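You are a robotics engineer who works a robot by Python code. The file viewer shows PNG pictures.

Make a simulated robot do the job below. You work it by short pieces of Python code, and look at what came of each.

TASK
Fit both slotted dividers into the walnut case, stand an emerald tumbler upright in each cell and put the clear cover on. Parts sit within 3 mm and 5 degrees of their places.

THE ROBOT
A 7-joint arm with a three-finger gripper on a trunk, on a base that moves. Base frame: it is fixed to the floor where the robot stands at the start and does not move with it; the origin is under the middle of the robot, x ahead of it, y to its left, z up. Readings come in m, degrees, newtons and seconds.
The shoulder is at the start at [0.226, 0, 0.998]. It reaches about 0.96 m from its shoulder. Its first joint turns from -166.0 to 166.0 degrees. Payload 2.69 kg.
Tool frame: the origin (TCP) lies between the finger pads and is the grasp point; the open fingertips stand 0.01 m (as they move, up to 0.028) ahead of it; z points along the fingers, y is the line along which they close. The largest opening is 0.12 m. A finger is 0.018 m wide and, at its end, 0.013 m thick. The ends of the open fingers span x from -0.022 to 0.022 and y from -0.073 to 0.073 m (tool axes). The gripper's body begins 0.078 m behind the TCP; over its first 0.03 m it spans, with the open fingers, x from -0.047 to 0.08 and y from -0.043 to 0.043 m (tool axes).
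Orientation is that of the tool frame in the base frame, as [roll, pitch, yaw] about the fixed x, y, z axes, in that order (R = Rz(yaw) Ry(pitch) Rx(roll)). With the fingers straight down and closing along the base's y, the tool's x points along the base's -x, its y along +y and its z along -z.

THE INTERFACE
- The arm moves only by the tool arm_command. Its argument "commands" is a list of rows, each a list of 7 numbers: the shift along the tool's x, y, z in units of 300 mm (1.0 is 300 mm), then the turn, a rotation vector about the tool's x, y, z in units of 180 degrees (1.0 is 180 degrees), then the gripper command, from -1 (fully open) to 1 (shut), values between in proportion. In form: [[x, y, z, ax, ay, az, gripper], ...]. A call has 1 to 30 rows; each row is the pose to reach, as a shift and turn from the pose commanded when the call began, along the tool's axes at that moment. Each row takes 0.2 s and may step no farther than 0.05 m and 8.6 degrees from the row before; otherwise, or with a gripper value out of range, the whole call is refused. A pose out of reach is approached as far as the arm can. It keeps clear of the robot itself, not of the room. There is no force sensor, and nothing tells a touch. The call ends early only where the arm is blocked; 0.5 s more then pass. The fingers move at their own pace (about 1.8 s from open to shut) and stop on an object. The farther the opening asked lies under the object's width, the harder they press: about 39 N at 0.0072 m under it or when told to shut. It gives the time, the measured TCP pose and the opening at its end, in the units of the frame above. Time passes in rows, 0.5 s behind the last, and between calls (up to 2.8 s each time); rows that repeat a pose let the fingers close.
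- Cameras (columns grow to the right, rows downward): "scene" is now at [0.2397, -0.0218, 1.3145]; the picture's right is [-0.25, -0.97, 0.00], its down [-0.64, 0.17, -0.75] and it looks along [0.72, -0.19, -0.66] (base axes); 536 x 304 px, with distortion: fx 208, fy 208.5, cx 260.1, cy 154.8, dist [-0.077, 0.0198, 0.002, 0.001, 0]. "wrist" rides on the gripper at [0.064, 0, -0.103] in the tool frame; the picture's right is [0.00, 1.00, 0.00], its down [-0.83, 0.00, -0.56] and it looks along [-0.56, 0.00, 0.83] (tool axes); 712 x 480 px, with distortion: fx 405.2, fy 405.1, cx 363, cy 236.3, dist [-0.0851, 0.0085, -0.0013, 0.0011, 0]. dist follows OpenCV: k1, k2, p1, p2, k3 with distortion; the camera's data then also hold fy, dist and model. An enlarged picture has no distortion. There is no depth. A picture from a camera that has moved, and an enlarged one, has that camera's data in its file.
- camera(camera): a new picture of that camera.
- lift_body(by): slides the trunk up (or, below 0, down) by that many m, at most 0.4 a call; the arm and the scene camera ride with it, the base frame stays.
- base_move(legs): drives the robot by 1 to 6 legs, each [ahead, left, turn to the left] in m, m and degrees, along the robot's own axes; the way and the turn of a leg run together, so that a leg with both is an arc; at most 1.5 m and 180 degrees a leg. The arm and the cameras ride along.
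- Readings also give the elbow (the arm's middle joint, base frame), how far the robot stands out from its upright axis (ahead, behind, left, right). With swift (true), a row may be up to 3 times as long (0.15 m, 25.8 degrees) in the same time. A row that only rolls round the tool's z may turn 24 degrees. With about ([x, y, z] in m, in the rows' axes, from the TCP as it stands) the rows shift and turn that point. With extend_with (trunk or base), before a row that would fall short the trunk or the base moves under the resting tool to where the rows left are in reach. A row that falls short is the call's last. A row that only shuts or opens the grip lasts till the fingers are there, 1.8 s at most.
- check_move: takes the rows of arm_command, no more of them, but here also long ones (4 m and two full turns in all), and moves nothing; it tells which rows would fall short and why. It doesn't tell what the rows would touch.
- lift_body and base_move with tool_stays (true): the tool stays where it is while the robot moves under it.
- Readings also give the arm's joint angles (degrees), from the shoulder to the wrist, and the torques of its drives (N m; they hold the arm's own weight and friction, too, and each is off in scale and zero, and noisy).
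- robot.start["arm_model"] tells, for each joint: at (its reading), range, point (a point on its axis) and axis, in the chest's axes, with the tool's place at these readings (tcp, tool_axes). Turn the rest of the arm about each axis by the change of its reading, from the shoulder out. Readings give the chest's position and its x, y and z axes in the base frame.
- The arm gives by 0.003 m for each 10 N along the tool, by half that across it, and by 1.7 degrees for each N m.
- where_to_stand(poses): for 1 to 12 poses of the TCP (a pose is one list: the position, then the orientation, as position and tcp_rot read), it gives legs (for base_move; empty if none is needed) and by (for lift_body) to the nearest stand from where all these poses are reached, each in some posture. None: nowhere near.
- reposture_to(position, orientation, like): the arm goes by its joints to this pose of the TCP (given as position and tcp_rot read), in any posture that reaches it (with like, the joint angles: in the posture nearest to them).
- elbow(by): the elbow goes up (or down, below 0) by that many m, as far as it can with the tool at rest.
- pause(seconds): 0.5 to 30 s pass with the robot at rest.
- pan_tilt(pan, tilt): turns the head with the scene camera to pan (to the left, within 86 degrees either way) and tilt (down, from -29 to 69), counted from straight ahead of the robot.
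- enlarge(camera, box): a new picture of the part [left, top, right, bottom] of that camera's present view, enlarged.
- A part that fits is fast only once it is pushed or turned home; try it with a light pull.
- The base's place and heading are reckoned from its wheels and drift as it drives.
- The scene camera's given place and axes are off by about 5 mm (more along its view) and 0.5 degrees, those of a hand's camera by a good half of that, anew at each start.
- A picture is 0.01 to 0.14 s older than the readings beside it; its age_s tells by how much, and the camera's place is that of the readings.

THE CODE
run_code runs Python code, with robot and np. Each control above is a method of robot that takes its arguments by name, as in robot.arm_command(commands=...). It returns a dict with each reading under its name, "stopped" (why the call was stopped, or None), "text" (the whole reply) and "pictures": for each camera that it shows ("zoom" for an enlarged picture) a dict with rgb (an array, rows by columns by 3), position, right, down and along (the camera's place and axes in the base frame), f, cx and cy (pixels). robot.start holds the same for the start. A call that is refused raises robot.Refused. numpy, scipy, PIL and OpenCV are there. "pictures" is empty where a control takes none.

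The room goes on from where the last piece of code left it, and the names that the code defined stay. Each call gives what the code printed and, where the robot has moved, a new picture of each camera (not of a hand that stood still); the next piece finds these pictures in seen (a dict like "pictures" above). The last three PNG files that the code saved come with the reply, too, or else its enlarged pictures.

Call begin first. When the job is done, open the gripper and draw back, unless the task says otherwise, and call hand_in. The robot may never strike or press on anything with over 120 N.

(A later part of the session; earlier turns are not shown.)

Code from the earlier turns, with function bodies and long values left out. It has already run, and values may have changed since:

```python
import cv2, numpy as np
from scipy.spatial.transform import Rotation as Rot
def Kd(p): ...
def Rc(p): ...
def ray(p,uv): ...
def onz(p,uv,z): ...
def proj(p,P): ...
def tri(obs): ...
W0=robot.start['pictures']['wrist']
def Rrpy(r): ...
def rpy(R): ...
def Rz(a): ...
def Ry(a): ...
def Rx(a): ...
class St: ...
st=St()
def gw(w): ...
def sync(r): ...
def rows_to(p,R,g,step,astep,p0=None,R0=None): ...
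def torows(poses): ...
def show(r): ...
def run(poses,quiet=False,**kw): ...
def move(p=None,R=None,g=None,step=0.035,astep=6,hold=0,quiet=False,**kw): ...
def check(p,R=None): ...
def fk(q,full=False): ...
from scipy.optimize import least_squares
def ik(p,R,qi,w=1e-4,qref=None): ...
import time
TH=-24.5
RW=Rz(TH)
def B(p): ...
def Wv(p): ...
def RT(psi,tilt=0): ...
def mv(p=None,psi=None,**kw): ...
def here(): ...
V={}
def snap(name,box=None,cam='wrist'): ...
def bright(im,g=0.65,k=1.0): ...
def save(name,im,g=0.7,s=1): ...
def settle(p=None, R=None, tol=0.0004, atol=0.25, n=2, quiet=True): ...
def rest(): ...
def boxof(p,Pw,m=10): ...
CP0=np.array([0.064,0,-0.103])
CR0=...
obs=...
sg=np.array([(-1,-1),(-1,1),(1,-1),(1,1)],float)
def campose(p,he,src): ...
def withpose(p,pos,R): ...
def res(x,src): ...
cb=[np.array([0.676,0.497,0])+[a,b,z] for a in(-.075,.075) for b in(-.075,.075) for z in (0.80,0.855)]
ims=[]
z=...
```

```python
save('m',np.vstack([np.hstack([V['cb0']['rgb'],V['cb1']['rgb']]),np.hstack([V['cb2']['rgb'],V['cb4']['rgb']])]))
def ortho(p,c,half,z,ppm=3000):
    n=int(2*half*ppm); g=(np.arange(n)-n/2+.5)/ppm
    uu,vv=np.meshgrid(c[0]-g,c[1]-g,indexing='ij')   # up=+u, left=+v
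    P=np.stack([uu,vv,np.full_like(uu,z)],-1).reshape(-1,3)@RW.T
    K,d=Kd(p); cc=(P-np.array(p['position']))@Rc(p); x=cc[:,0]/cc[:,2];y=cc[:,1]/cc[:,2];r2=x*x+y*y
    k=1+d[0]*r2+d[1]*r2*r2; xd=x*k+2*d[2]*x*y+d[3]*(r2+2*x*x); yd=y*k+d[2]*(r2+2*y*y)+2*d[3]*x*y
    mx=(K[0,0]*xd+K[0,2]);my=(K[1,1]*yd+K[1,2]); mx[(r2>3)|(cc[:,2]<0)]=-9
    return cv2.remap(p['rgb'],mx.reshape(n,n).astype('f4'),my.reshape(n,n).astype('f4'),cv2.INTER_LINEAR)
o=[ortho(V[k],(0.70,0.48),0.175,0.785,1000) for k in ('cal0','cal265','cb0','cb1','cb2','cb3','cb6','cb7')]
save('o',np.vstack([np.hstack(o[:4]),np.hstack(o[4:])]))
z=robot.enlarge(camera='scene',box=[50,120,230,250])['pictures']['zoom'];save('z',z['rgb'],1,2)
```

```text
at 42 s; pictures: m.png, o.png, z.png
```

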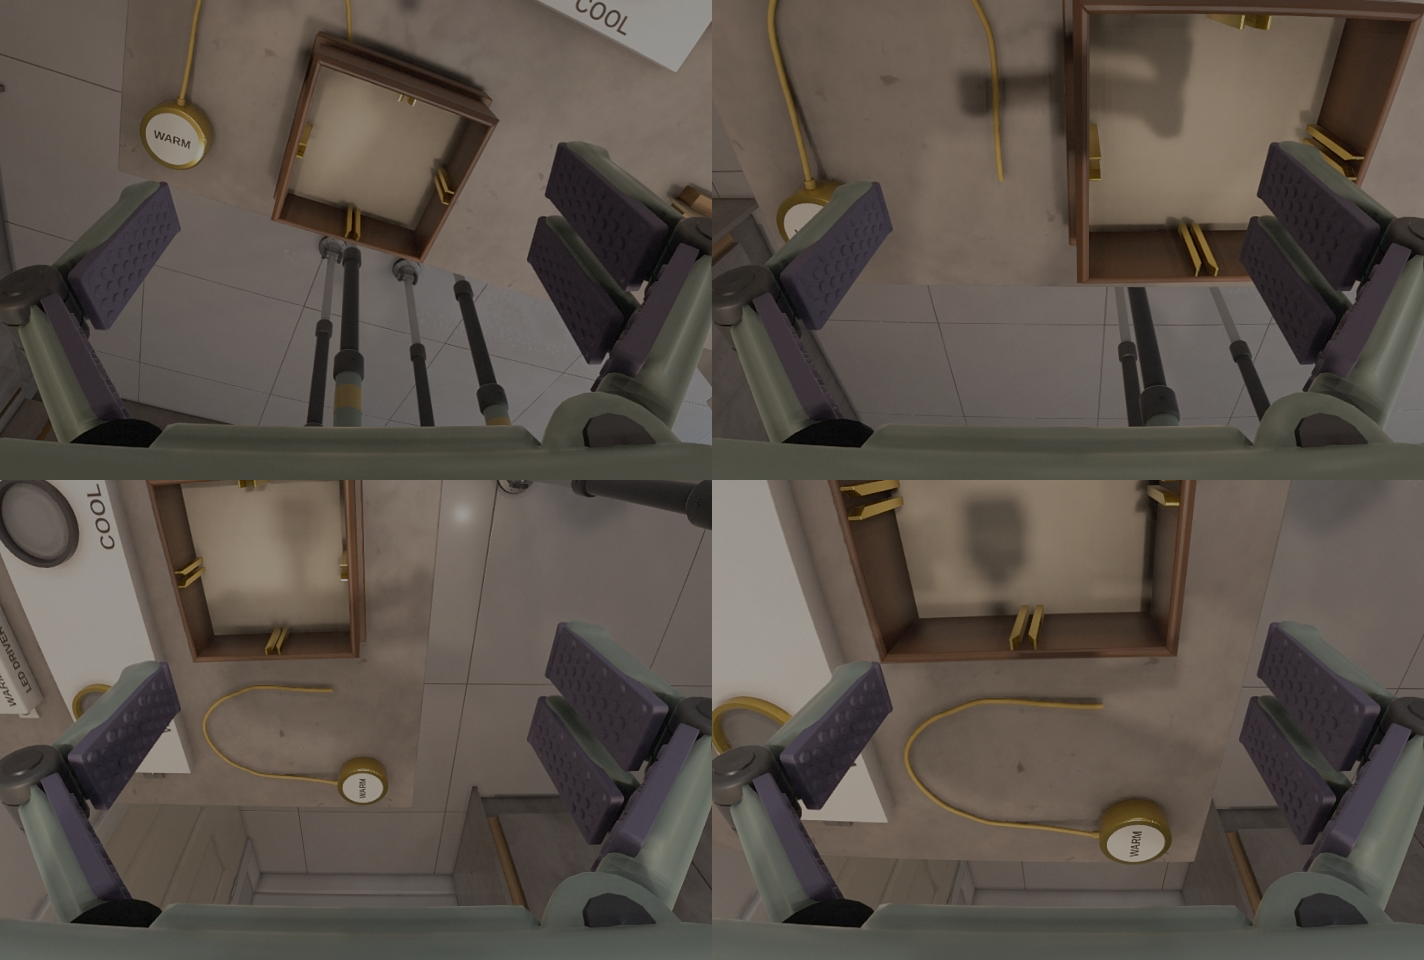

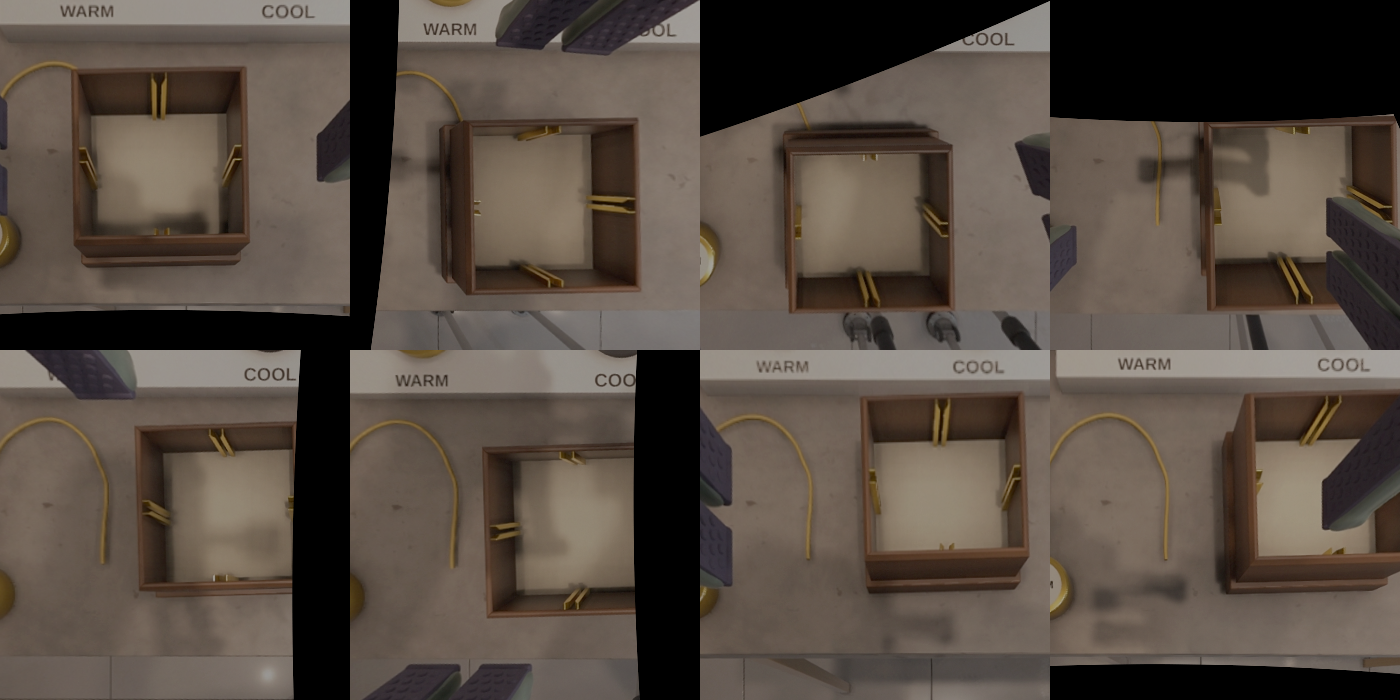

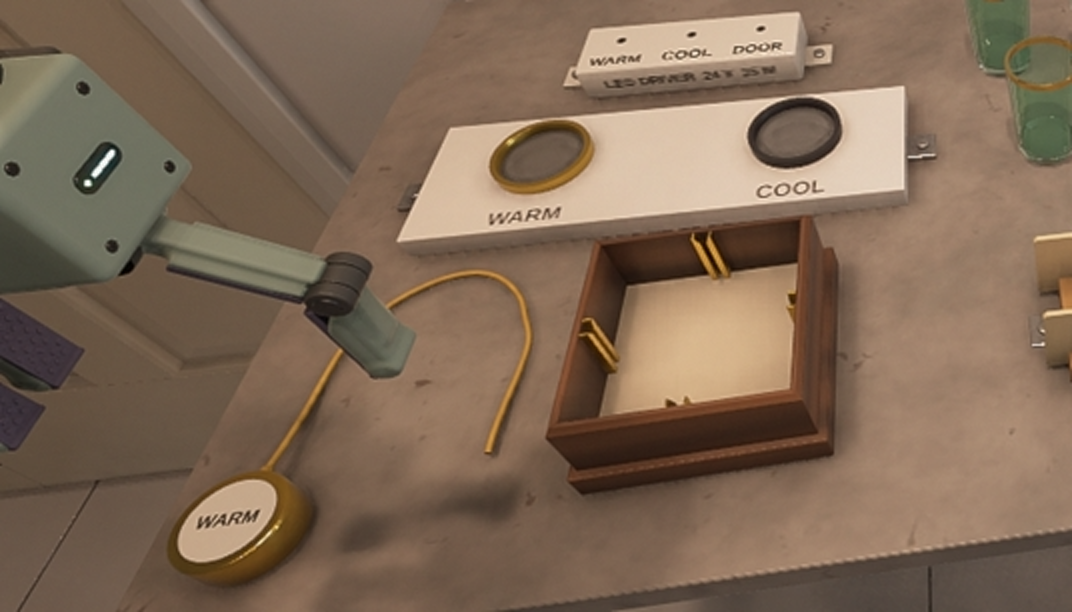

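```python
from scipy.ndimage import map_coordinates, gaussian_filter
FM=np.zeros((480,712),np.uint8)
cv2.fillPoly(FM,[np.array([(0,262),(45,255),(120,180),(170,175),(186,232),(108,335),(135,415),(545,420),(590,385),(520,262),(540,135),(610,138),(712,215),(712,480),(0,480)])],1)
FM=cv2.dilate(FM,np.ones((7,7)))
Kw,dw=Kd(W0)
def masked(p,P):
    q=dict(p);q.update(f=W0['f'],fy=W0['fy'],cx=W0['cx'],cy=W0['cy'],dist=W0['dist'])
    uv=np.round(proj(q,P)).astype(int); ok=(uv[:,0]>=0)&(uv[:,0]<712)&(uv[:,1]>=0)&(uv[:,1]<480)
    m=np.ones(len(uv),bool); m[ok]=FM[uv[ok,1],uv[ok,0]]>0; return m
def findedges(p,P,T,rng,mask=True,thr=1.5):
    # P,T: base-frame points and tangents; returns ok, edge pixel, normal
    if 'sm' not in p: p['sm']=[gaussian_filter(p['rgb'][...,c].astype(float),0.8) for c in range(3)]
    uv=proj(p,P);t=proj(p,P+T*0.001)-uv;t/=np.linalg.norm(t,axis=1)[:,None];n=np.c_[-t[:,1],t[:,0]]
    s=np.arange(-rng,rng+.01,0.25);H,Wd=p['rgb'].shape[:2]
    G=0
    for c in range(3):
        pr=0
        for o in(-2,-1,0,1,2):
            xy=uv[:,None,:]+s[None,:,None]*n[:,None,:]+o*t[:,None,:]
            pr=pr+map_coordinates(p['sm'][c],[xy[...,1],xy[...,0]],order=1,mode='nearest')/5
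        G=G+np.gradient(pr,0.25,axis=1)**2
    G=gaussian_filter(np.sqrt(G),(0,2)); i=G.argmax(1); g=G.max(1)
    ok=(i>0)&(i<len(s)-1)&(g>thr)&(uv[:,0]>rng+2)&(uv[:,0]<Wd-rng-2)&(uv[:,1]>rng+2)&(uv[:,1]<H-rng-2)
    if mask: ok&=~masked(p,P)
    return ok,uv+s[i][:,None]*n,n
ts=np.r_[np.linspace(-.85,-.25,7),np.linspace(.25,.85,7)]
def casepts(cp,geo,idx):
    # idx rows: (type,side,t); type0 floor,1 inner top,2 outer top
    a,b,zt,zf=geo;idx=np.array(idx);ty=idx[:,0].astype(int)
    h=np.array([a,a,b])[ty];z=np.array([zf,zt,zt])[ty];an=np.radians(cp[2]+TH+90*idx[:,1]);c=B([cp[0],cp[1],0])
    nx=np.c_[np.cos(an),np.sin(an),0*an];tx=np.c_[-np.sin(an),np.cos(an),0*an]
    return c+nx*h[:,None]+tx*(h*idx[:,2])[:,None]+np.c_[0*z,0*z,z],tx
def casevis(q,cp,geo):
    a,b,zt,zf=geo;cam=Rz(-cp[2])@(Wv(q['position'])-[cp[0],cp[1],0]);idx=[]
    for sd in range(4):
        c=Rz(-90*sd)@cam
        for t in ts:
            if c[0]<a-0.02:
                k=(zt-zf)/(c[2]-zf);X=np.array([a,a*t])*(1-k)+c[:2]*k
                if abs(X[1])<a-0.004 and abs(c[1]*k+a*t*(1-k))>0.011: idx.append((0,sd,t))
            if c[0]>a+0.005: idx.append((1,sd,t))
            if c[0]<b-0.045: idx.append((2,sd,t))
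    return idx
def cpose(p,he,dv=np.zeros(6),src='avg'):
    pos,R=campose(p,he,src); return withpose(p,pos+dv[:3],Rot.from_rotvec(dv[3:]).as_matrix()@R)
def drawcase(q,cp,geo):
    im=bright(q['rgb']).copy();idx=casevis(q,cp,geo);P,T=casepts(cp,geo,idx)
    for u in proj(q,P): cv2.circle(im,(int(round(u[0])),int(round(u[1]))),1,(0,255,0),-1)
    return im
geo=np.array([0.063,0.069,0.848,0.803]);he=np.zeros(6);he[1]=0.001;he[5]=np.radians(-.4)
cps=[np.array([0.676,0.497,1.3]),np.array([0.688,0.418,1.3])]
ims=[drawcase(cpose(V[k],he),cps[j],geo) for k,j in (('cal0',0),('cb0',0),('cb2',1),('cb6',1))]
save('m',np.vstack([np.hstack(ims[:2]),np.hstack(ims[2:])]),1)
```

```text
at 42 s; pictures: m.png
```

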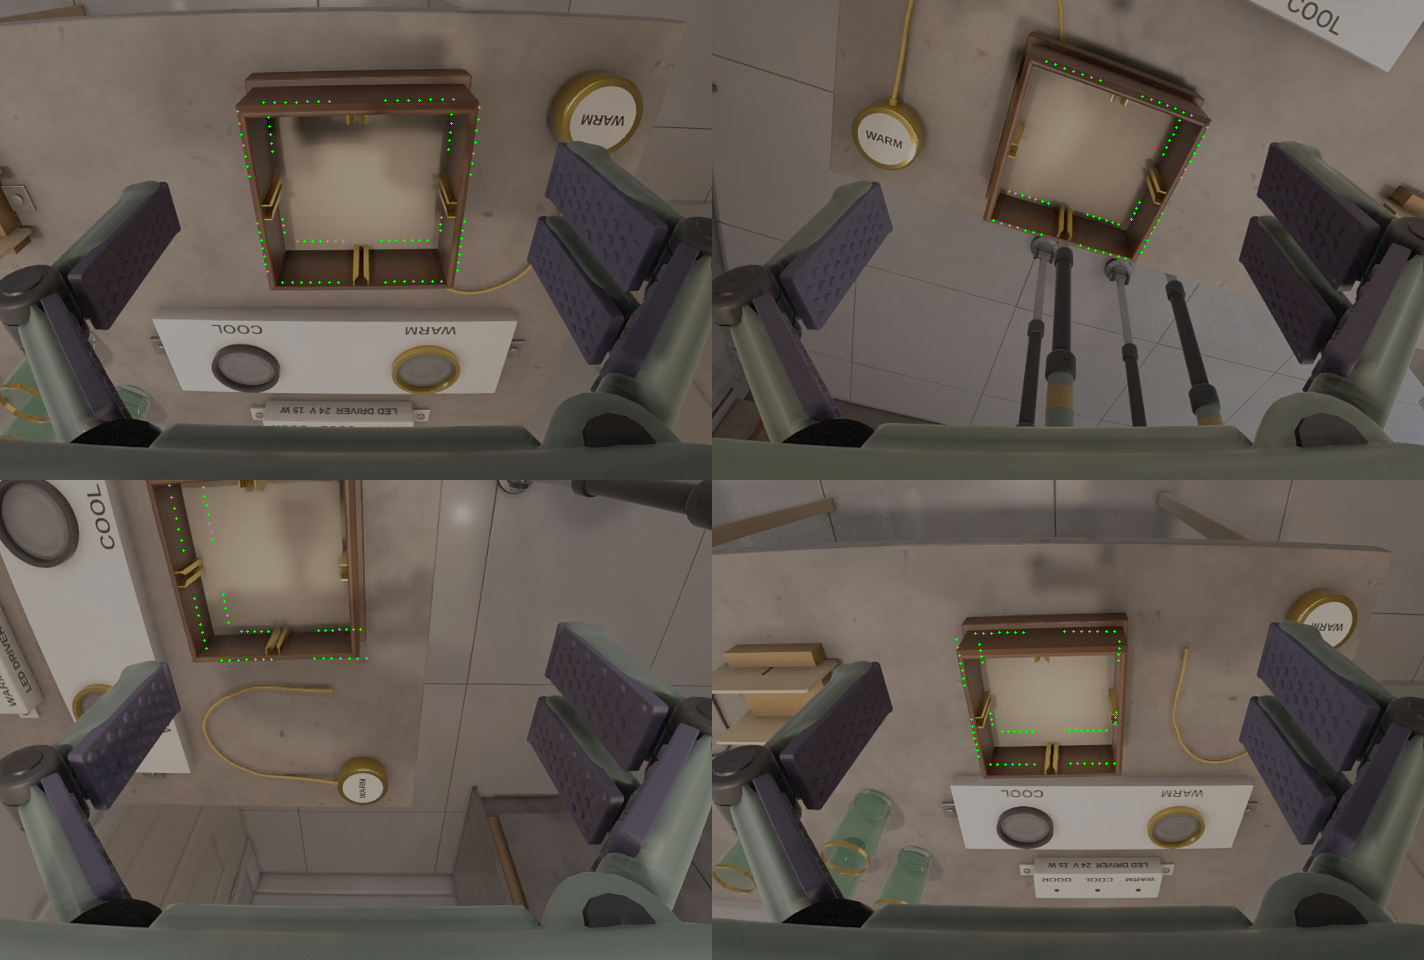

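```python
man=[]
for k,(psi,o) in obs.items():
    for j in range(4): man.append((k,0,psi,'o',j,o['o'][j]))
    for j in range(2): man.append((k,0,psi,'f',j+2,o['f'][j]))
def add(k,w,psi,ty,d):
    for j,uv in d.items(): man.append((k,w,psi,ty,j,uv))
add('c0',0,0,'o',{0:(247,4),1:(487,2),2:(275,213),3:(463,211)});add('c0',0,0,'f',{2:(291,181),3:(445,180)})
add('cb0',0,180,'o',{0:(318,53),1:(498,120),2:(273,219),3:(421,260)})
add('cb6',1,0,'o',{0:(245,168),1:(416,165),2:(271,297),3:(409,295)});add('cb6',1,0,'f',{2:(280,267),3:(402,265)})
add('cb2',1,90,'o',{2:(193,181),3:(359,177)});add('cb2',1,90,'f',{2:(213,157),3:(346,153)})
add('cb4',1,90,'o',{2:(170,181),3:(465,175)});add('cb4',1,90,'f',{2:(206,138),3:(437,133)})
add('cb1',1,180,'o',{2:(365,283)});add('cb7',1,0,'o',{0:(47,149),1:(250,138),3:(275,300)})
def res(x,src):
    he=x[:6];a,b,zt,zf=x[6:10];out=[];Q={k:cpose(V[k],he,src=src) for k in set(m[0] for m in man)}
    for k,w,psi,ty,j,uv in man:
        cx,cy,yaw=x[10+3*w:13+3*w];h,z=(b,zt) if ty=='o' else (a,zf)
        out+=list((proj(Q[k],B(np.array([cx,cy,z])+Rz(yaw+psi)@np.r_[sg[j]*h,0]))[0]-uv)*405/V[k]['f'])
    return np.r_[out,he[:3]/0.003,he[3:]/0.005]
for src in('tcp','cam','avg'):
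    s=least_squares(res,np.r_[np.zeros(6),geo,cps[0],cps[1]],args=(src,),x_scale='jac')
    print(src,s.x[:3]*1000,np.degrees(s.x[3:6]),s.x[6:],'rms',np.sqrt(np.mean(s.fun[:-6]**2)))
he=s.x[:6];geo=s.x[6:10];cps=[s.x[10:13],s.x[13:16]]
ims=[drawcase(cpose(V[k],he),cps[j],geo) for k,j in (('cal0',0),('cb1',1),('cb2',1),('cb6',1))]
save('m',np.vstack([np.hstack(ims[:2]),np.hstack(ims[2:])]),1)
```

```text
tcp [-1.9532  4.0911 -0.8062] [ 0.1051 -0.4488  0.0097] [0.0583 0.0648 0.8616 0.824  0.6765 0.4975 0.7336 0.6977 0.4197 0.2359] rms 3.180804591176297
cam [-1.6462  5.7644  0.0789] [ 0.1123 -0.839   0.0887] [0.0585 0.065  0.8601 0.8222 0.6762 0.497  0.4938 0.6969 0.4189 0.1202] rms 3.034958431581954
avg [-1.8177  4.9289 -0.3281] [ 0.1094 -0.6445  0.0498] [0.0584 0.0649 0.8608 0.8231 0.6764 0.4972 0.613  0.6973 0.4193 0.1764] rms 3.084657722326824
at 42 s; pictures: m.png
```

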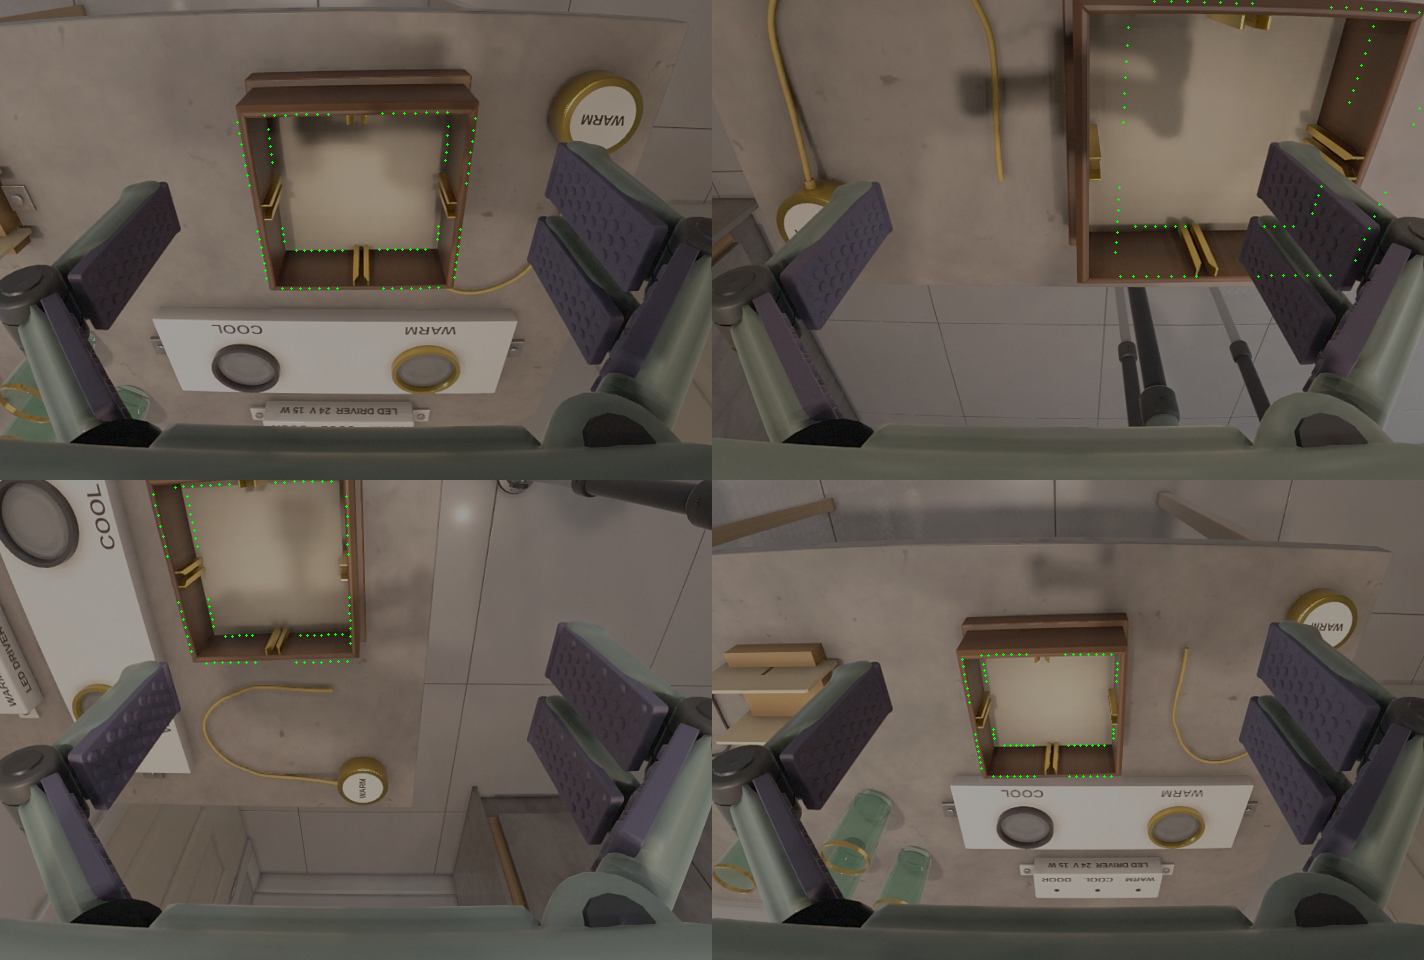

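```python
man=[m for m in man if m[0]!='cb1']
s=least_squares(res,np.r_[np.zeros(6),geo,cps[0],cps[1]],args=('avg',),x_scale='jac')
print(s.x[:3]*1000,np.degrees(s.x[3:6]),s.x[6:],'rms',np.sqrt(np.mean(s.fun[:-6]**2)))
he=s.x[:6];geo=s.x[6:10];cps=[s.x[10:13],s.x[13:16]]
views=[(['cal0','calz0'],0),(['cal90','calz90'],0),(['cal180','calz180'],0),(['cal265','calz265'],0),(['c0'],0),(['cb0','cbz0'],0)]+[([f'cb{i}',f'cbz{i}'],1) for i in range(2,8)]
def bundle(views,he,geo,cps,src='avg',rngs=(4,2.5,1.5),fixhe=False,sp=0.0007,sa=0.0025):
    dv=np.zeros((len(views),6));nc=len(cps)
    for rng in rngs:
        E=[]
        for i,(ks,w) in enumerate(views):
            for k in ks:
                q=cpose(V[k],he,dv[i],src);idx=np.array(casevis(q,cps[w],geo));P,T=casepts(cps[w],geo,idx)
                ok,e,n=findedges(q,P,T,rng*max(1,q['f']/500))
                if ok.sum(): E.append((i,k,w,idx[ok],e[ok],n[ok]))
        def f(x):
            h=x[:6];g=x[6:10];c=x[10:10+3*nc].reshape(-1,3);d=x[10+3*nc:].reshape(-1,6);out=[]
            for i,k,w,idx,e,n in E:
                out.append(((proj(cpose(V[k],h,d[i],src),casepts(c[w],g,idx)[0])-e)*n).sum(1)/0.7)
            o=np.concatenate(out);o=np.sign(o)*np.sqrt(2*(np.sqrt(1+o*o)-1))
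            return np.r_[o,(d[:,:3]/sp).ravel(),(d[:,3:]/sa).ravel(),h[:3]/0.003,h[3:]/0.005]
        s=least_squares(f,np.r_[he,geo,np.ravel(cps),dv.ravel()],x_scale='jac',max_nfev=8)
        x=s.x;he=x[:6];geo=x[6:10];cps=list(x[10:10+3*nc].reshape(-1,3));dv=x[10+3*nc:].reshape(-1,6)
        ne=sum(len(e[3]) for e in E);print(rng,ne,'rms',np.sqrt(np.mean(s.fun[:ne]**2))*0.7)
    sd=np.sqrt(np.diag(np.linalg.inv(s.jac.T@s.jac)))
    print(src,'he',he[:3]*1000,np.degrees(he[3:]),'sd',sd[:3]*1000,np.degrees(sd[3:6]));print('geo',geo,sd[6:10],cps)
    return he,geo,cps,dv
t0=time.time()
he,geo,cps,dv=bundle(views,he,geo,cps);print(np.c_[dv[:,:3]*1000,np.degrees(dv[:,3:])].round(2),time.time()-t0)
```

```text
[-0.8106  1.1988 -1.42  ] [-0.1078 -0.0553  0.2338] [0.0587 0.0648 0.8619 0.8245 0.6763 0.4971 0.6485 0.699  0.4177 0.8228] rms 1.256033745702429
4 1350 rms 0.7187299229544369
2.5 1388 rms 0.41483705029298323
1.5 1351 rms 0.25834194354817763
avg he [1.3564 1.3554 0.0391] [-0.4086 -0.0396  0.0689] sd [0.6113 0.5686 2.9969] [0.054  0.133  0.1891]
geo [0.0592 0.0648 0.8618 0.8213] [0.0003 0.0003 0.0032 0.0032] [array([0.676 , 0.4971, 0.859 ]), array([0.6998, 0.4162, 1.4954])]
[[ 0.28 -0.26 -0.59  0.05  0.1   0.01]
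 [-0.17 -0.24 -0.47  0.12 -0.1  -0.02]
 [ 0.12 -0.12 -0.71  0.1   0.19 -0.02]
 [ 0.17  0.46 -0.43 -0.16 -0.02  0.01]
 [ 0.16  0.18 -0.19  0.13  0.03  0.03]
 [-0.56 -0.03  0.65  0.04  0.   -0.01]
 [ 0.3  -0.39  0.52 -0.15  0.05 -0.01]
 [-0.31  0.44 -0.37 -0.23  0.01 -0.13]
 [ 0.13 -0.1   1.6  -0.09  0.21 -0.  ]
 [ 0.66 -0.57  0.18 -0.07 -0.13  0.02]
 [-0.58 -0.13 -0.61 -0.18 -0.13 -0.02]
 [-0.19  0.75  0.42 -0.01  0.01  0.11]] 54.078086376190186
at 42 s; pictures: none, as the robot has not moved
```

```python
def lookpose(Pw,psi,tilt,dist,up=0.0):
    R=RT(psi,tilt);ax=R@CR0@np.array([0,-np.sin(np.radians(up)),np.cos(np.radians(up))])
    return B(Pw)-ax*dist-R@CP0,R
def casebox(cp): return [np.array([cp[0],cp[1],0])+[a,b,z] for a in(-.072,.072) for b in(-.072,.072) for z in (0.81,0.865)]
ims=[]
for i,(psi,tilt) in enumerate([(0,-22),(90,-22),(90,22),(135,20)]):
    p,R=lookpose([0.70,0.416,0.845],psi,tilt,0.27,4);print(Wv(p));
    c=check(p,R)
    if 'every row' not in c['text']: continue
    r=move(p,R,astep=8,quiet=True)
    if r['stopped']: break
    r=robot.pause(seconds=0.5); st.last=r; here()
    pp=snap(f'ct{i}'); z=snap(f'ctz{i}',boxof(pp,casebox(cps[1]),0)); ims.append(drawcase(cpose(z,he),cps[1],geo)[:480])
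while len(ims)<4: ims.append(ims[0]*0)
save('m',np.vstack([np.hstack(ims[:2]),np.hstack(ims[2:])]),1)
```

```text
[0.586  0.4157 0.9407]
would fall short: row 1 (row 1: joint 4 at its end (1 is at the shoulder); short by 0.006 m and 1.0 degrees; the last pose is in reach with the trunk moved by -0.05 m; with extend_with the robot looks for a place from which the rows are in reach)
[0.7003 0.302  0.9407]
every row is in reach
W pos [0.7007 0.3034 0.9411] rpy [ -0.2 -22.2  90.1] w 0.1198 cmd [0.7003 0.302  0.9407]
[0.7003 0.4005 0.9931]
every row is in reach
W pos [0.6976 0.3988 0.9915] rpy [-0.6 22.  89.8] w 0.1198 cmd [0.7003 0.4005 0.9931]
[0.7149 0.4016 0.9924]
every row is in reach
W pos [0.7167 0.4009 0.9916] rpy [ -0.2  20.2 135. ] w 0.1198 cmd [0.7149 0.4016 0.9924]
at 51 s; pictures: scene, wrist, m.png
```

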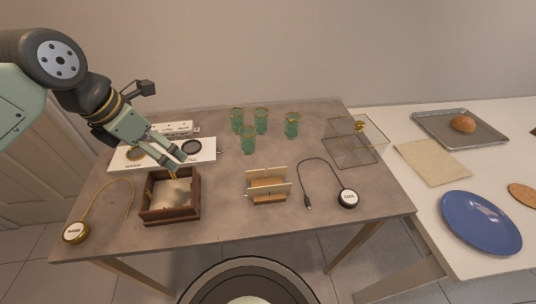

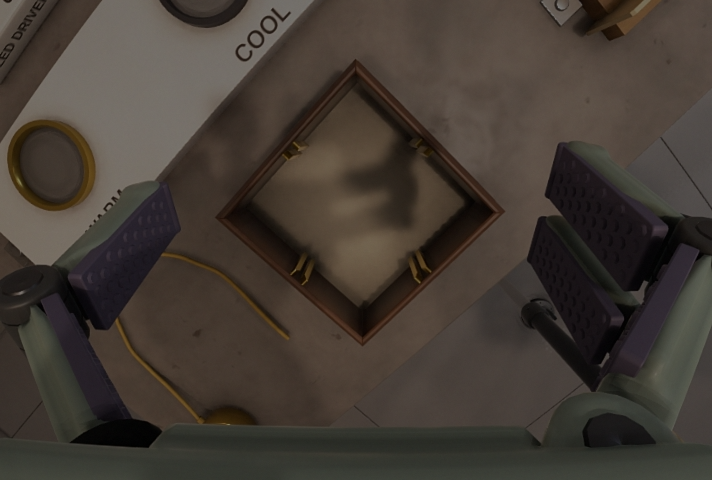

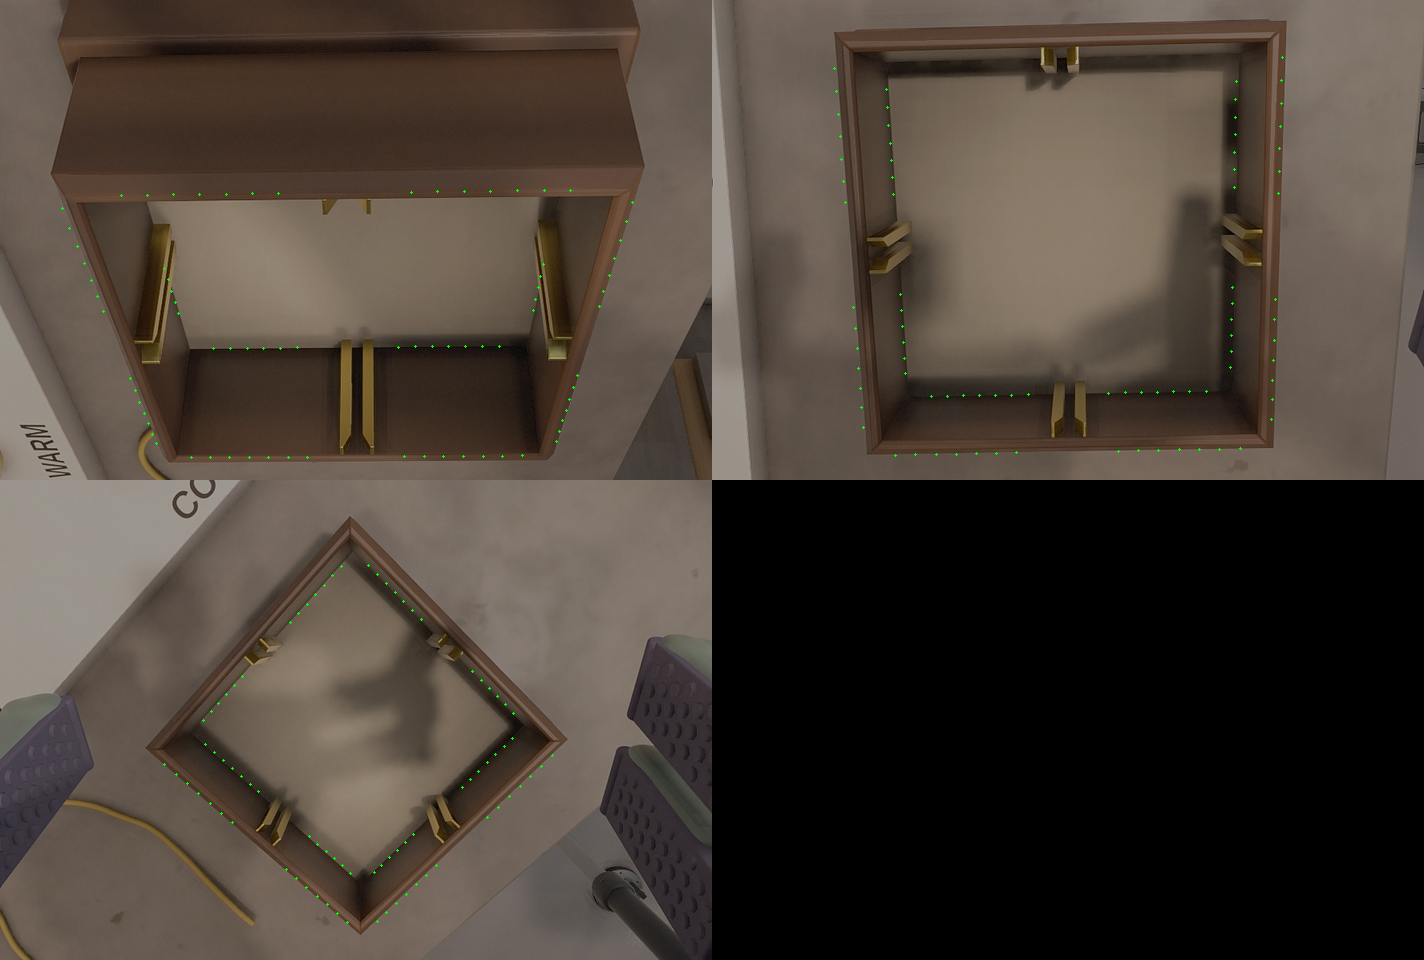

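```python
_cv=casevis
def casevis(q,cp,geo):
    idx=_cv(q,cp,geo);cam=Rz(-cp[2])@(Wv(q['position'])-[cp[0],cp[1],0]);out=[]
    for ty,sd,t in idx:
        c=Rz(-90*sd)@cam
        if ty>0 and abs(c[0]-geo[ty-1])>0.9*(c[2]-geo[2]): continue
        out.append((ty,sd,t))
    return out
views2=views+[([f'ct{i}',f'ctz{i}'],1) for i in (1,2,3)]
he,geo,cps,dv=bundle(views2,he,geo,cps,rngs=(3,1.5));print(np.c_[dv[:,:3]*1000,np.degrees(dv[:,3:])].round(2))
r=mv([0.70,0.16,1.0],90,astep=8);rest()
p=snap('d0')
```

```text
3 1689 rms 0.4200943333029799
1.5 1669 rms 0.2813404416353875
avg he [ 1.6292  1.8411 -1.7615] [-0.475  -0.1496  0.1773] sd [0.5631 0.4568 1.39  ] [0.0533 0.0965 0.1367]
geo [0.0592 0.0648 0.8637 0.8234] [0.0002 0.0002 0.0013 0.0013] [array([0.6763, 0.4971, 0.7045]), array([0.6996, 0.4162, 1.3449])]
[[-0.57  0.07 -0.95 -0.02 -0.1   0.01]
 [ 0.25 -0.28 -0.45  0.12 -0.07 -0.04]
 [ 0.25 -0.15 -0.72  0.1   0.17 -0.01]
 [ 0.28  0.36 -0.42 -0.17 -0.05  0.01]
 [ 0.2   0.12 -0.14  0.11  0.02  0.02]
 [-0.4  -0.12  0.5   0.03 -0.01 -0.01]
 [ 0.2  -0.31  0.51 -0.13  0.03 -0.03]
 [-0.26  0.31 -0.39 -0.21  0.02 -0.14]
 [ 0.2  -0.01  1.66 -0.09  0.17 -0.03]
 [ 0.7  -0.56  0.53 -0.11 -0.07  0.05]
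 [-0.59 -0.03 -0.78 -0.16 -0.13 -0.01]
 [-0.07  0.67  0.42 -0.    0.    0.13]
 [ 0.23 -0.03  0.57  0.04  0.03 -0.07]
 [ 0.37  0.05 -0.2  -0.12  0.   -0.  ]
 [-0.79 -0.09 -0.15 -0.09 -0.02  0.1 ]]
t 52.5 pos [0.7026, -0.1456, 0.9985] rot [-179.9, 0.0, -114.4] w 0.1198 stop None | err mm [-0.7 -0.9 -1.5] ang [-0.04 -0.09  0.1 ]
   q [-57.3, 114.7, 62.2, 121.7, 54.3, 98.1, 16.3] tau [-0.82, 11.43, -10.86, -5.51, 0.03, -0.15, 0.04] elbow [0.7261, 0.2092, 1.1631]
at 53 s; pictures: scene, wrist
```

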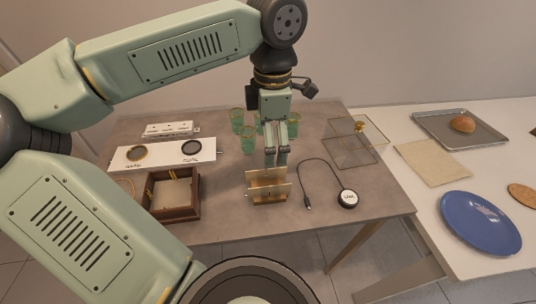

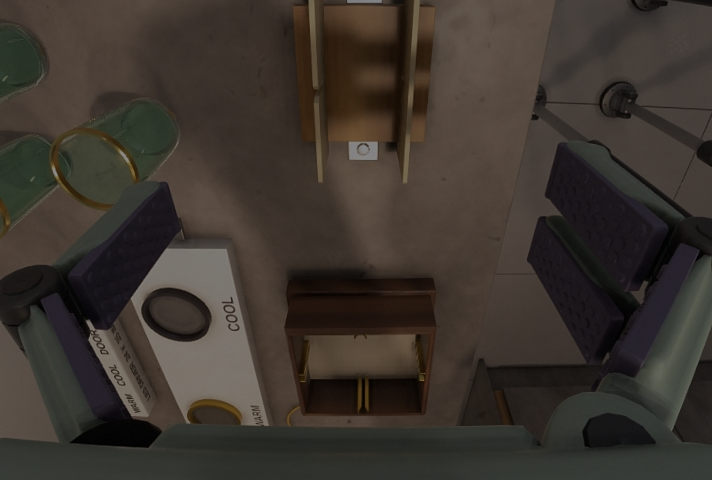

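```python
db=[np.array([0.70,0.155,0])+[a,b,z] for a in(-.04,.04) for b in(-.065,.065) for z in (0.80,0.875)]
ims=[]
for i,(p,psi) in enumerate([((0.70,0.105,0.955),90),((0.61,0.155,0.965),0),((0.79,0.155,0.975),180)]):
    if i==2: mv([0.70,0.155,1.0],90,astep=8,quiet=True)
    r=mv(p,psi,astep=8,quiet=True)
    if r['stopped']: break
    rest();here()
    pp=snap(f'd{i+1}'); z=snap(f'dz{i+1}',boxof(pp,db,0)); save(f'dz{i+1}',z['rgb'],0.7,2)
```

```text
W pos [0.6986 0.1036 0.9547] rpy [-0.2 -0.2 89.8] w 0.1198 cmd [0.6986 0.1036 0.9547]
W pos [0.6111 0.1567 0.9668] rpy [-0.2  0.   0.1] w 0.1198 cmd [0.6111 0.1567 0.9668]
W pos [0.7899 0.1567 0.9732] rpy [ -0.2  -0.3 179.9] w 0.1198 cmd [0.7899 0.1567 0.9732]
at 64 s; pictures: scene, wrist, dz1.png, dz2.png, dz3.png
```

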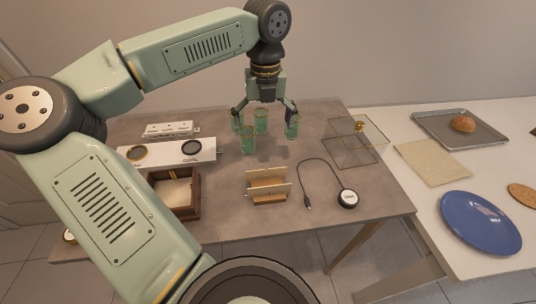

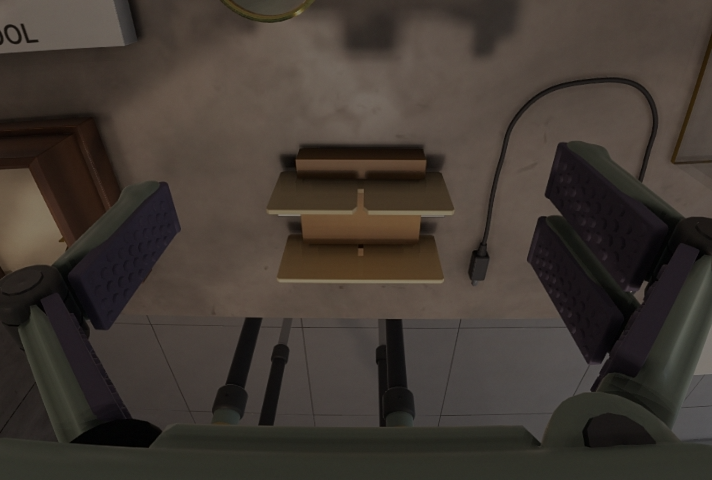

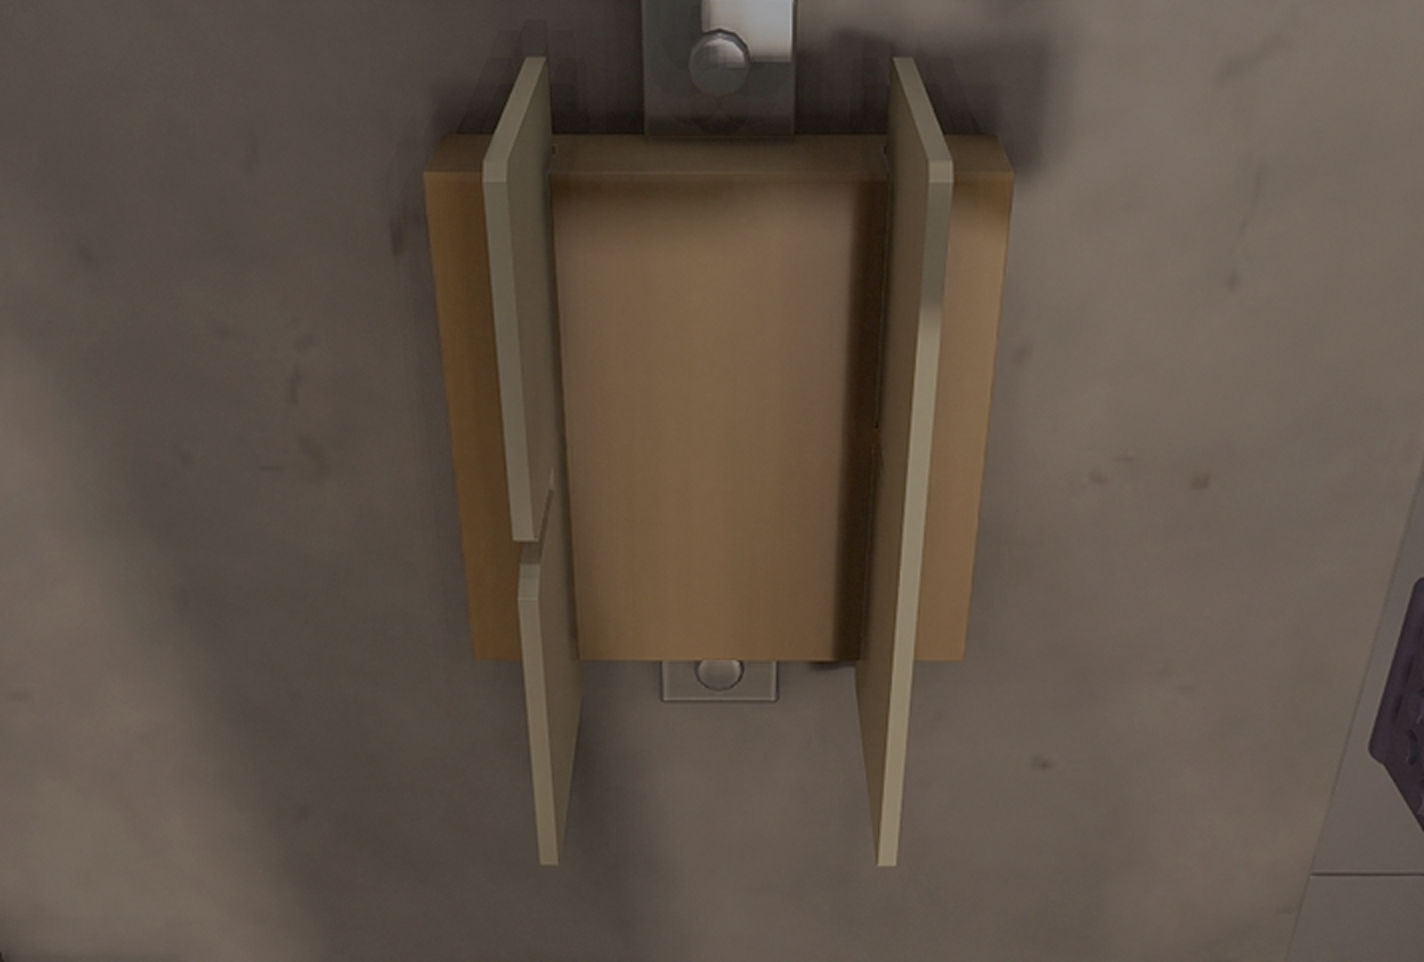

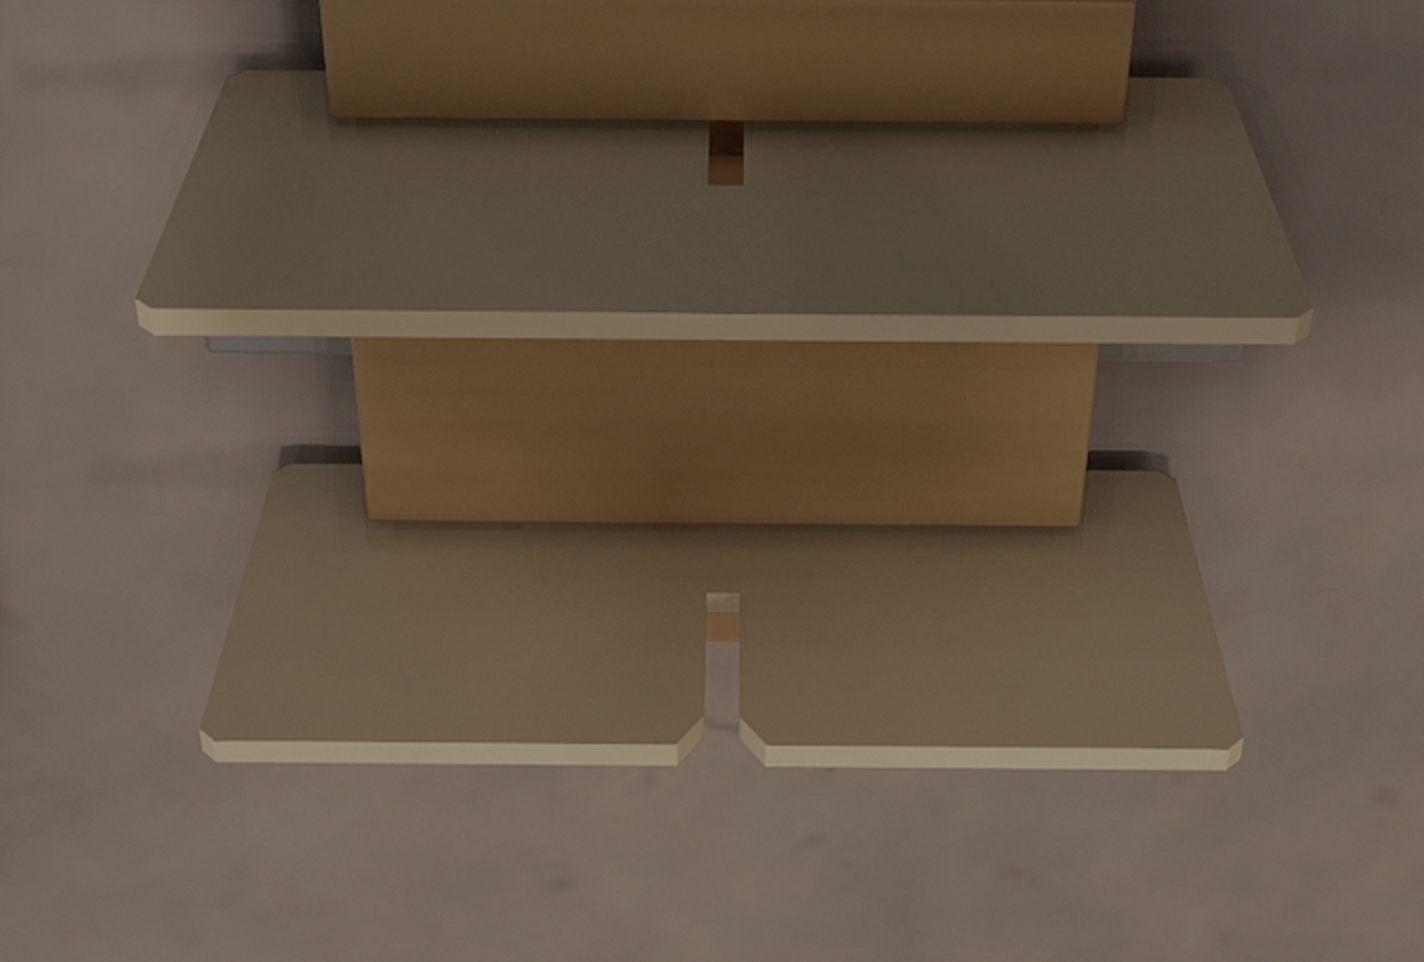

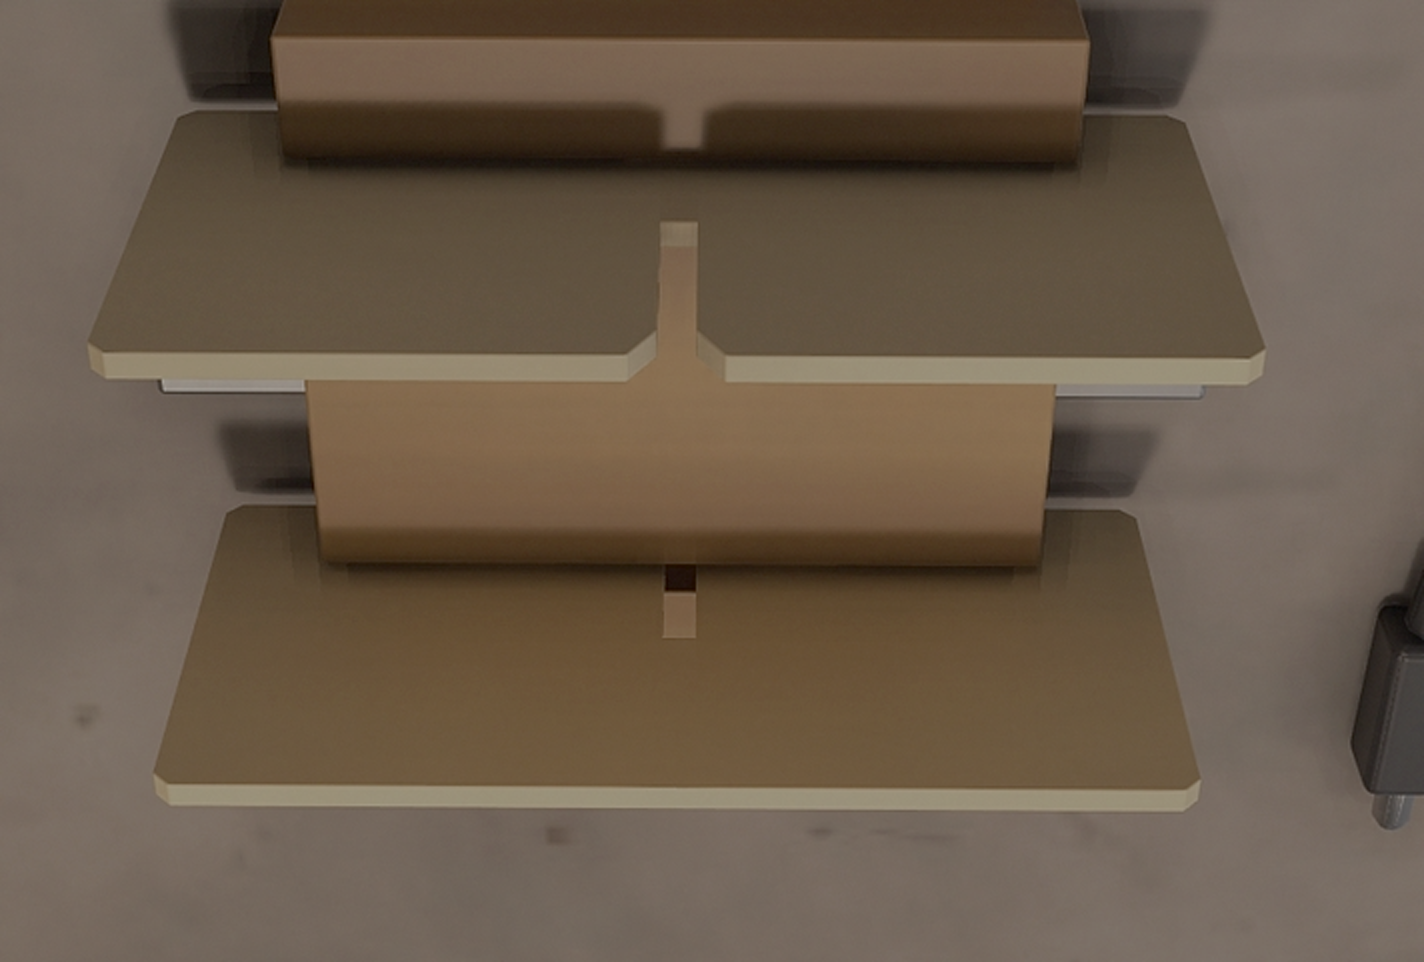

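```python
def Q(k): return cpose(V[k],he)
def h2(uv,s=2): return ((uv[0]+.5)/s-.5,(uv[1]+.5)/s-.5)
A={'-v-u':[(506,181),(217,740),(1248,385)],'-v+u':[(484,181),(217,762),(1248,358)],'+v-u':[(558,864),(1226,748),(106,378)],'+v+u':[(540,864),(1226,770),(106,351)]}
Bd={'-v-u':[(952,181),(155,307),(1184,811)],'-v+u':[(929,181),(155,335),(1184,790)],'+v-u':[(896,865),(1294,317),(171,805)],'+v+u':[(878,865),(1294,344),(171,783)]}
DV={}
for nm,D in(('A',A),('B',Bd)):
    X={}
    for k,v in D.items():
        x,e=tri([(Q(f'dz{i+1}'),h2(v[i])) for i in range(3)]);X[k]=Wv(x);print(nm,k,X[k],[list(a) for a in e])
    c=np.mean(list(X.values()),0);d=X['+v-u']+X['+v+u']-X['-v-u']-X['-v+u'];yaw=np.degrees(np.arctan2(-d[0],d[1]));DV[nm]=(c,yaw);print(nm,c,yaw)
def onplane(p,uv,P0,n):
    o,v=ray(p,uv);return o+v*((P0-o)@n)/(v@n)
for nm,k,off,pts in(('A','dz2',-.0015,[(200,731),(217,740),(677,744),(704,717),(707,593),(739,593),(740,718),(766,746),(1226,748),(1243,738),(1175,480),(1160,472),(290,464),(274,473)]),('A','dz3',.0015,[(88,342),(106,351),(661,222),(697,222),(1265,347),(1186,124),(1168,116),(197,111),(179,119)]),('B','dz2',-.0015,[(136,298),(155,307),(709,184),(743,185),(1312,308),(1229,86),(245,70),(227,78)])):
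    c,yaw=DV[nm];n=B(Rz(yaw)@[1,0,0]);print(nm,k,[tuple(np.round(1000*(Rz(-yaw)@(Wv(onplane(Q(k),h2(u),B(c)+n*off,n))-c))[1:],1)) for u in pts])
print('table',Wv(tri([(Q('dz1'),h2((1201,482))),(Q('dz3'),h2((556,834)))])[0]))
```

```text
A -v-u [0.7242 0.1001 0.8616] [[np.float64(1.3), np.float64(1.1)], [np.float64(-0.8), np.float64(0.4)], [np.float64(0.5), np.float64(-1.4)]]
A -v+u [0.7272 0.1001 0.8616] [[np.float64(0.4), np.float64(1.2)], [np.float64(0.8), np.float64(-0.5)], [np.float64(2.3), np.float64(-0.6)]]
A +v-u [0.7248 0.2142 0.8617] [[np.float64(0.5), np.float64(0.3)], [np.float64(1.7), np.float64(0.6)], [np.float64(2.4), np.float64(-1.0)]]
A +v+u [0.7279 0.2141 0.8617] [[np.float64(0.3), np.float64(0.3)], [np.float64(-0.0), np.float64(0.1)], [np.float64(0.5), np.float64(-0.6)]]
A [0.726  0.1571 0.8617] -0.34721349282040703
B -v-u [0.668  0.1004 0.8615] [[np.float64(1.9), np.float64(1.4)], [np.float64(-1.0), np.float64(0.8)], [np.float64(0.5), np.float64(-2.1)]]
B -v+u [0.671  0.1004 0.8616] [[np.float64(1.4), np.float64(1.5)], [np.float64(0.7), np.float64(0.2)], [np.float64(2.1), np.float64(-1.5)]]
B +v-u [0.6686 0.2144 0.8618] [[np.float64(0.8), np.float64(0.3)], [np.float64(2.0), np.float64(0.9)], [np.float64(2.1), np.float64(-1.3)]]
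B +v+u [0.6716 0.2144 0.8617] [[np.float64(0.6), np.float64(0.3)], [np.float64(0.1), np.float64(0.4)], [np.float64(0.4), np.float64(-0.8)]]
B [0.6698 0.1574 0.8617] -0.30365325132468196
A dz2 [(np.float64(-59.1), np.float64(-1.7)), (np.float64(-56.9), np.float64(-0.2)), (np.float64(-5.1), np.float64(-0.1)), (np.float64(-2.1), np.float64(-4.9)), (np.float64(-2.1), np.float64(-28.3)), (np.float64(1.9), np.float64(-28.4)), (np.float64(2.0), np.float64(-4.8)), (np.float64(4.9), np.float64(0.1)), (np.float64(56.7), np.float64(-0.2)), (np.float64(58.9), np.float64(-2.0)), (np.float64(58.8), np.float64(-53.6)), (np.float64(57.1), np.float64(-55.4)), (np.float64(-57.1), np.float64(-55.6)), (np.float64(-58.9), np.float64(-53.5))]
A dz3 [(np.float64(59.2), np.float64(-1.5)), (np.float64(57.1), np.float64(0.2)), (np.float64(2.3), np.float64(-27.7)), (np.float64(-1.6), np.float64(-27.7)), (np.float64(-58.6), np.float64(-1.9)), (np.float64(-58.6), np.float64(-52.7)), (np.float64(-56.8), np.float64(-54.9)), (np.float64(57.2), np.float64(-54.6)), (np.float64(58.9), np.float64(-52.5))]
B dz2 [(np.float64(-59.1), np.float64(-2.2)), (np.float64(-56.8), np.float64(-0.5)), (np.float64(-1.9), np.float64(-27.8)), (np.float64(1.8), np.float64(-27.6)), (np.float64(58.8), np.float64(-2.1)), (np.float64(59.0), np.float64(-53.6)), (np.float64(-57.1), np.float64(-55.9)), (np.float64(-58.9), np.float64(-53.6))]
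table [0.6092 0.1762 0.8   ]
at 64 s; pictures: none, as the robot has not moved
```

```python
cA,yA=DV['A']
r=mv([cA[0],cA[1],0.95],90+yA,astep=8);settle(B([cA[0],cA[1],0.95]),RT(90+yA),quiet=False)
def grip(w=None,g=None,n=1):
    g=gw(w) if g is None else g
    r=run([(st.p,st.R,g)]*n,quiet=True); print('grip',g,'->',r['grip_width'],r['stopped']); return r
ims=[]
for w in(0.05,0.003,0.03):
    grip(w);rest();p=snap(f'f{int(w*1000)}');ims.append(p['rgb'])
    z=snap(f'fz{int(w*1000)}',[240,100,490,270])
save('m',np.vstack([np.hstack([V['f50']['rgb'],V['f3']['rgb']]),np.hstack([V['fz50']['rgb'][:480],V['fz3']['rgb'][:480]])]))
```

```text
t 66.5 pos [0.724, -0.1611, 0.9489] rot [-179.8, 0.0, -115.0] w 0.1198 stop None | err mm [-1.8 -3.  -1.1] ang [-0.08 -0.18 -0.15]
   q [-51.5, 103.9, 66.7, 122.4, 65.5, 101.2, 13.9] tau [0.22, 13.83, -11.53, -3.97, -0.02, -0.17, 0.09] elbow [0.7631, 0.1944, 1.0983]
W pos [0.7276 0.1572 0.9507] rpy [-0.1  0.  89.2] w 0.1198 cmd [0.7276 0.1572 0.9507]
grip 0.16666666666666663 -> 0.0497 None
grip 0.95 -> 0.002 None
grip 0.5 -> 0.03 None
at 74 s; pictures: scene, wrist, m.png
```

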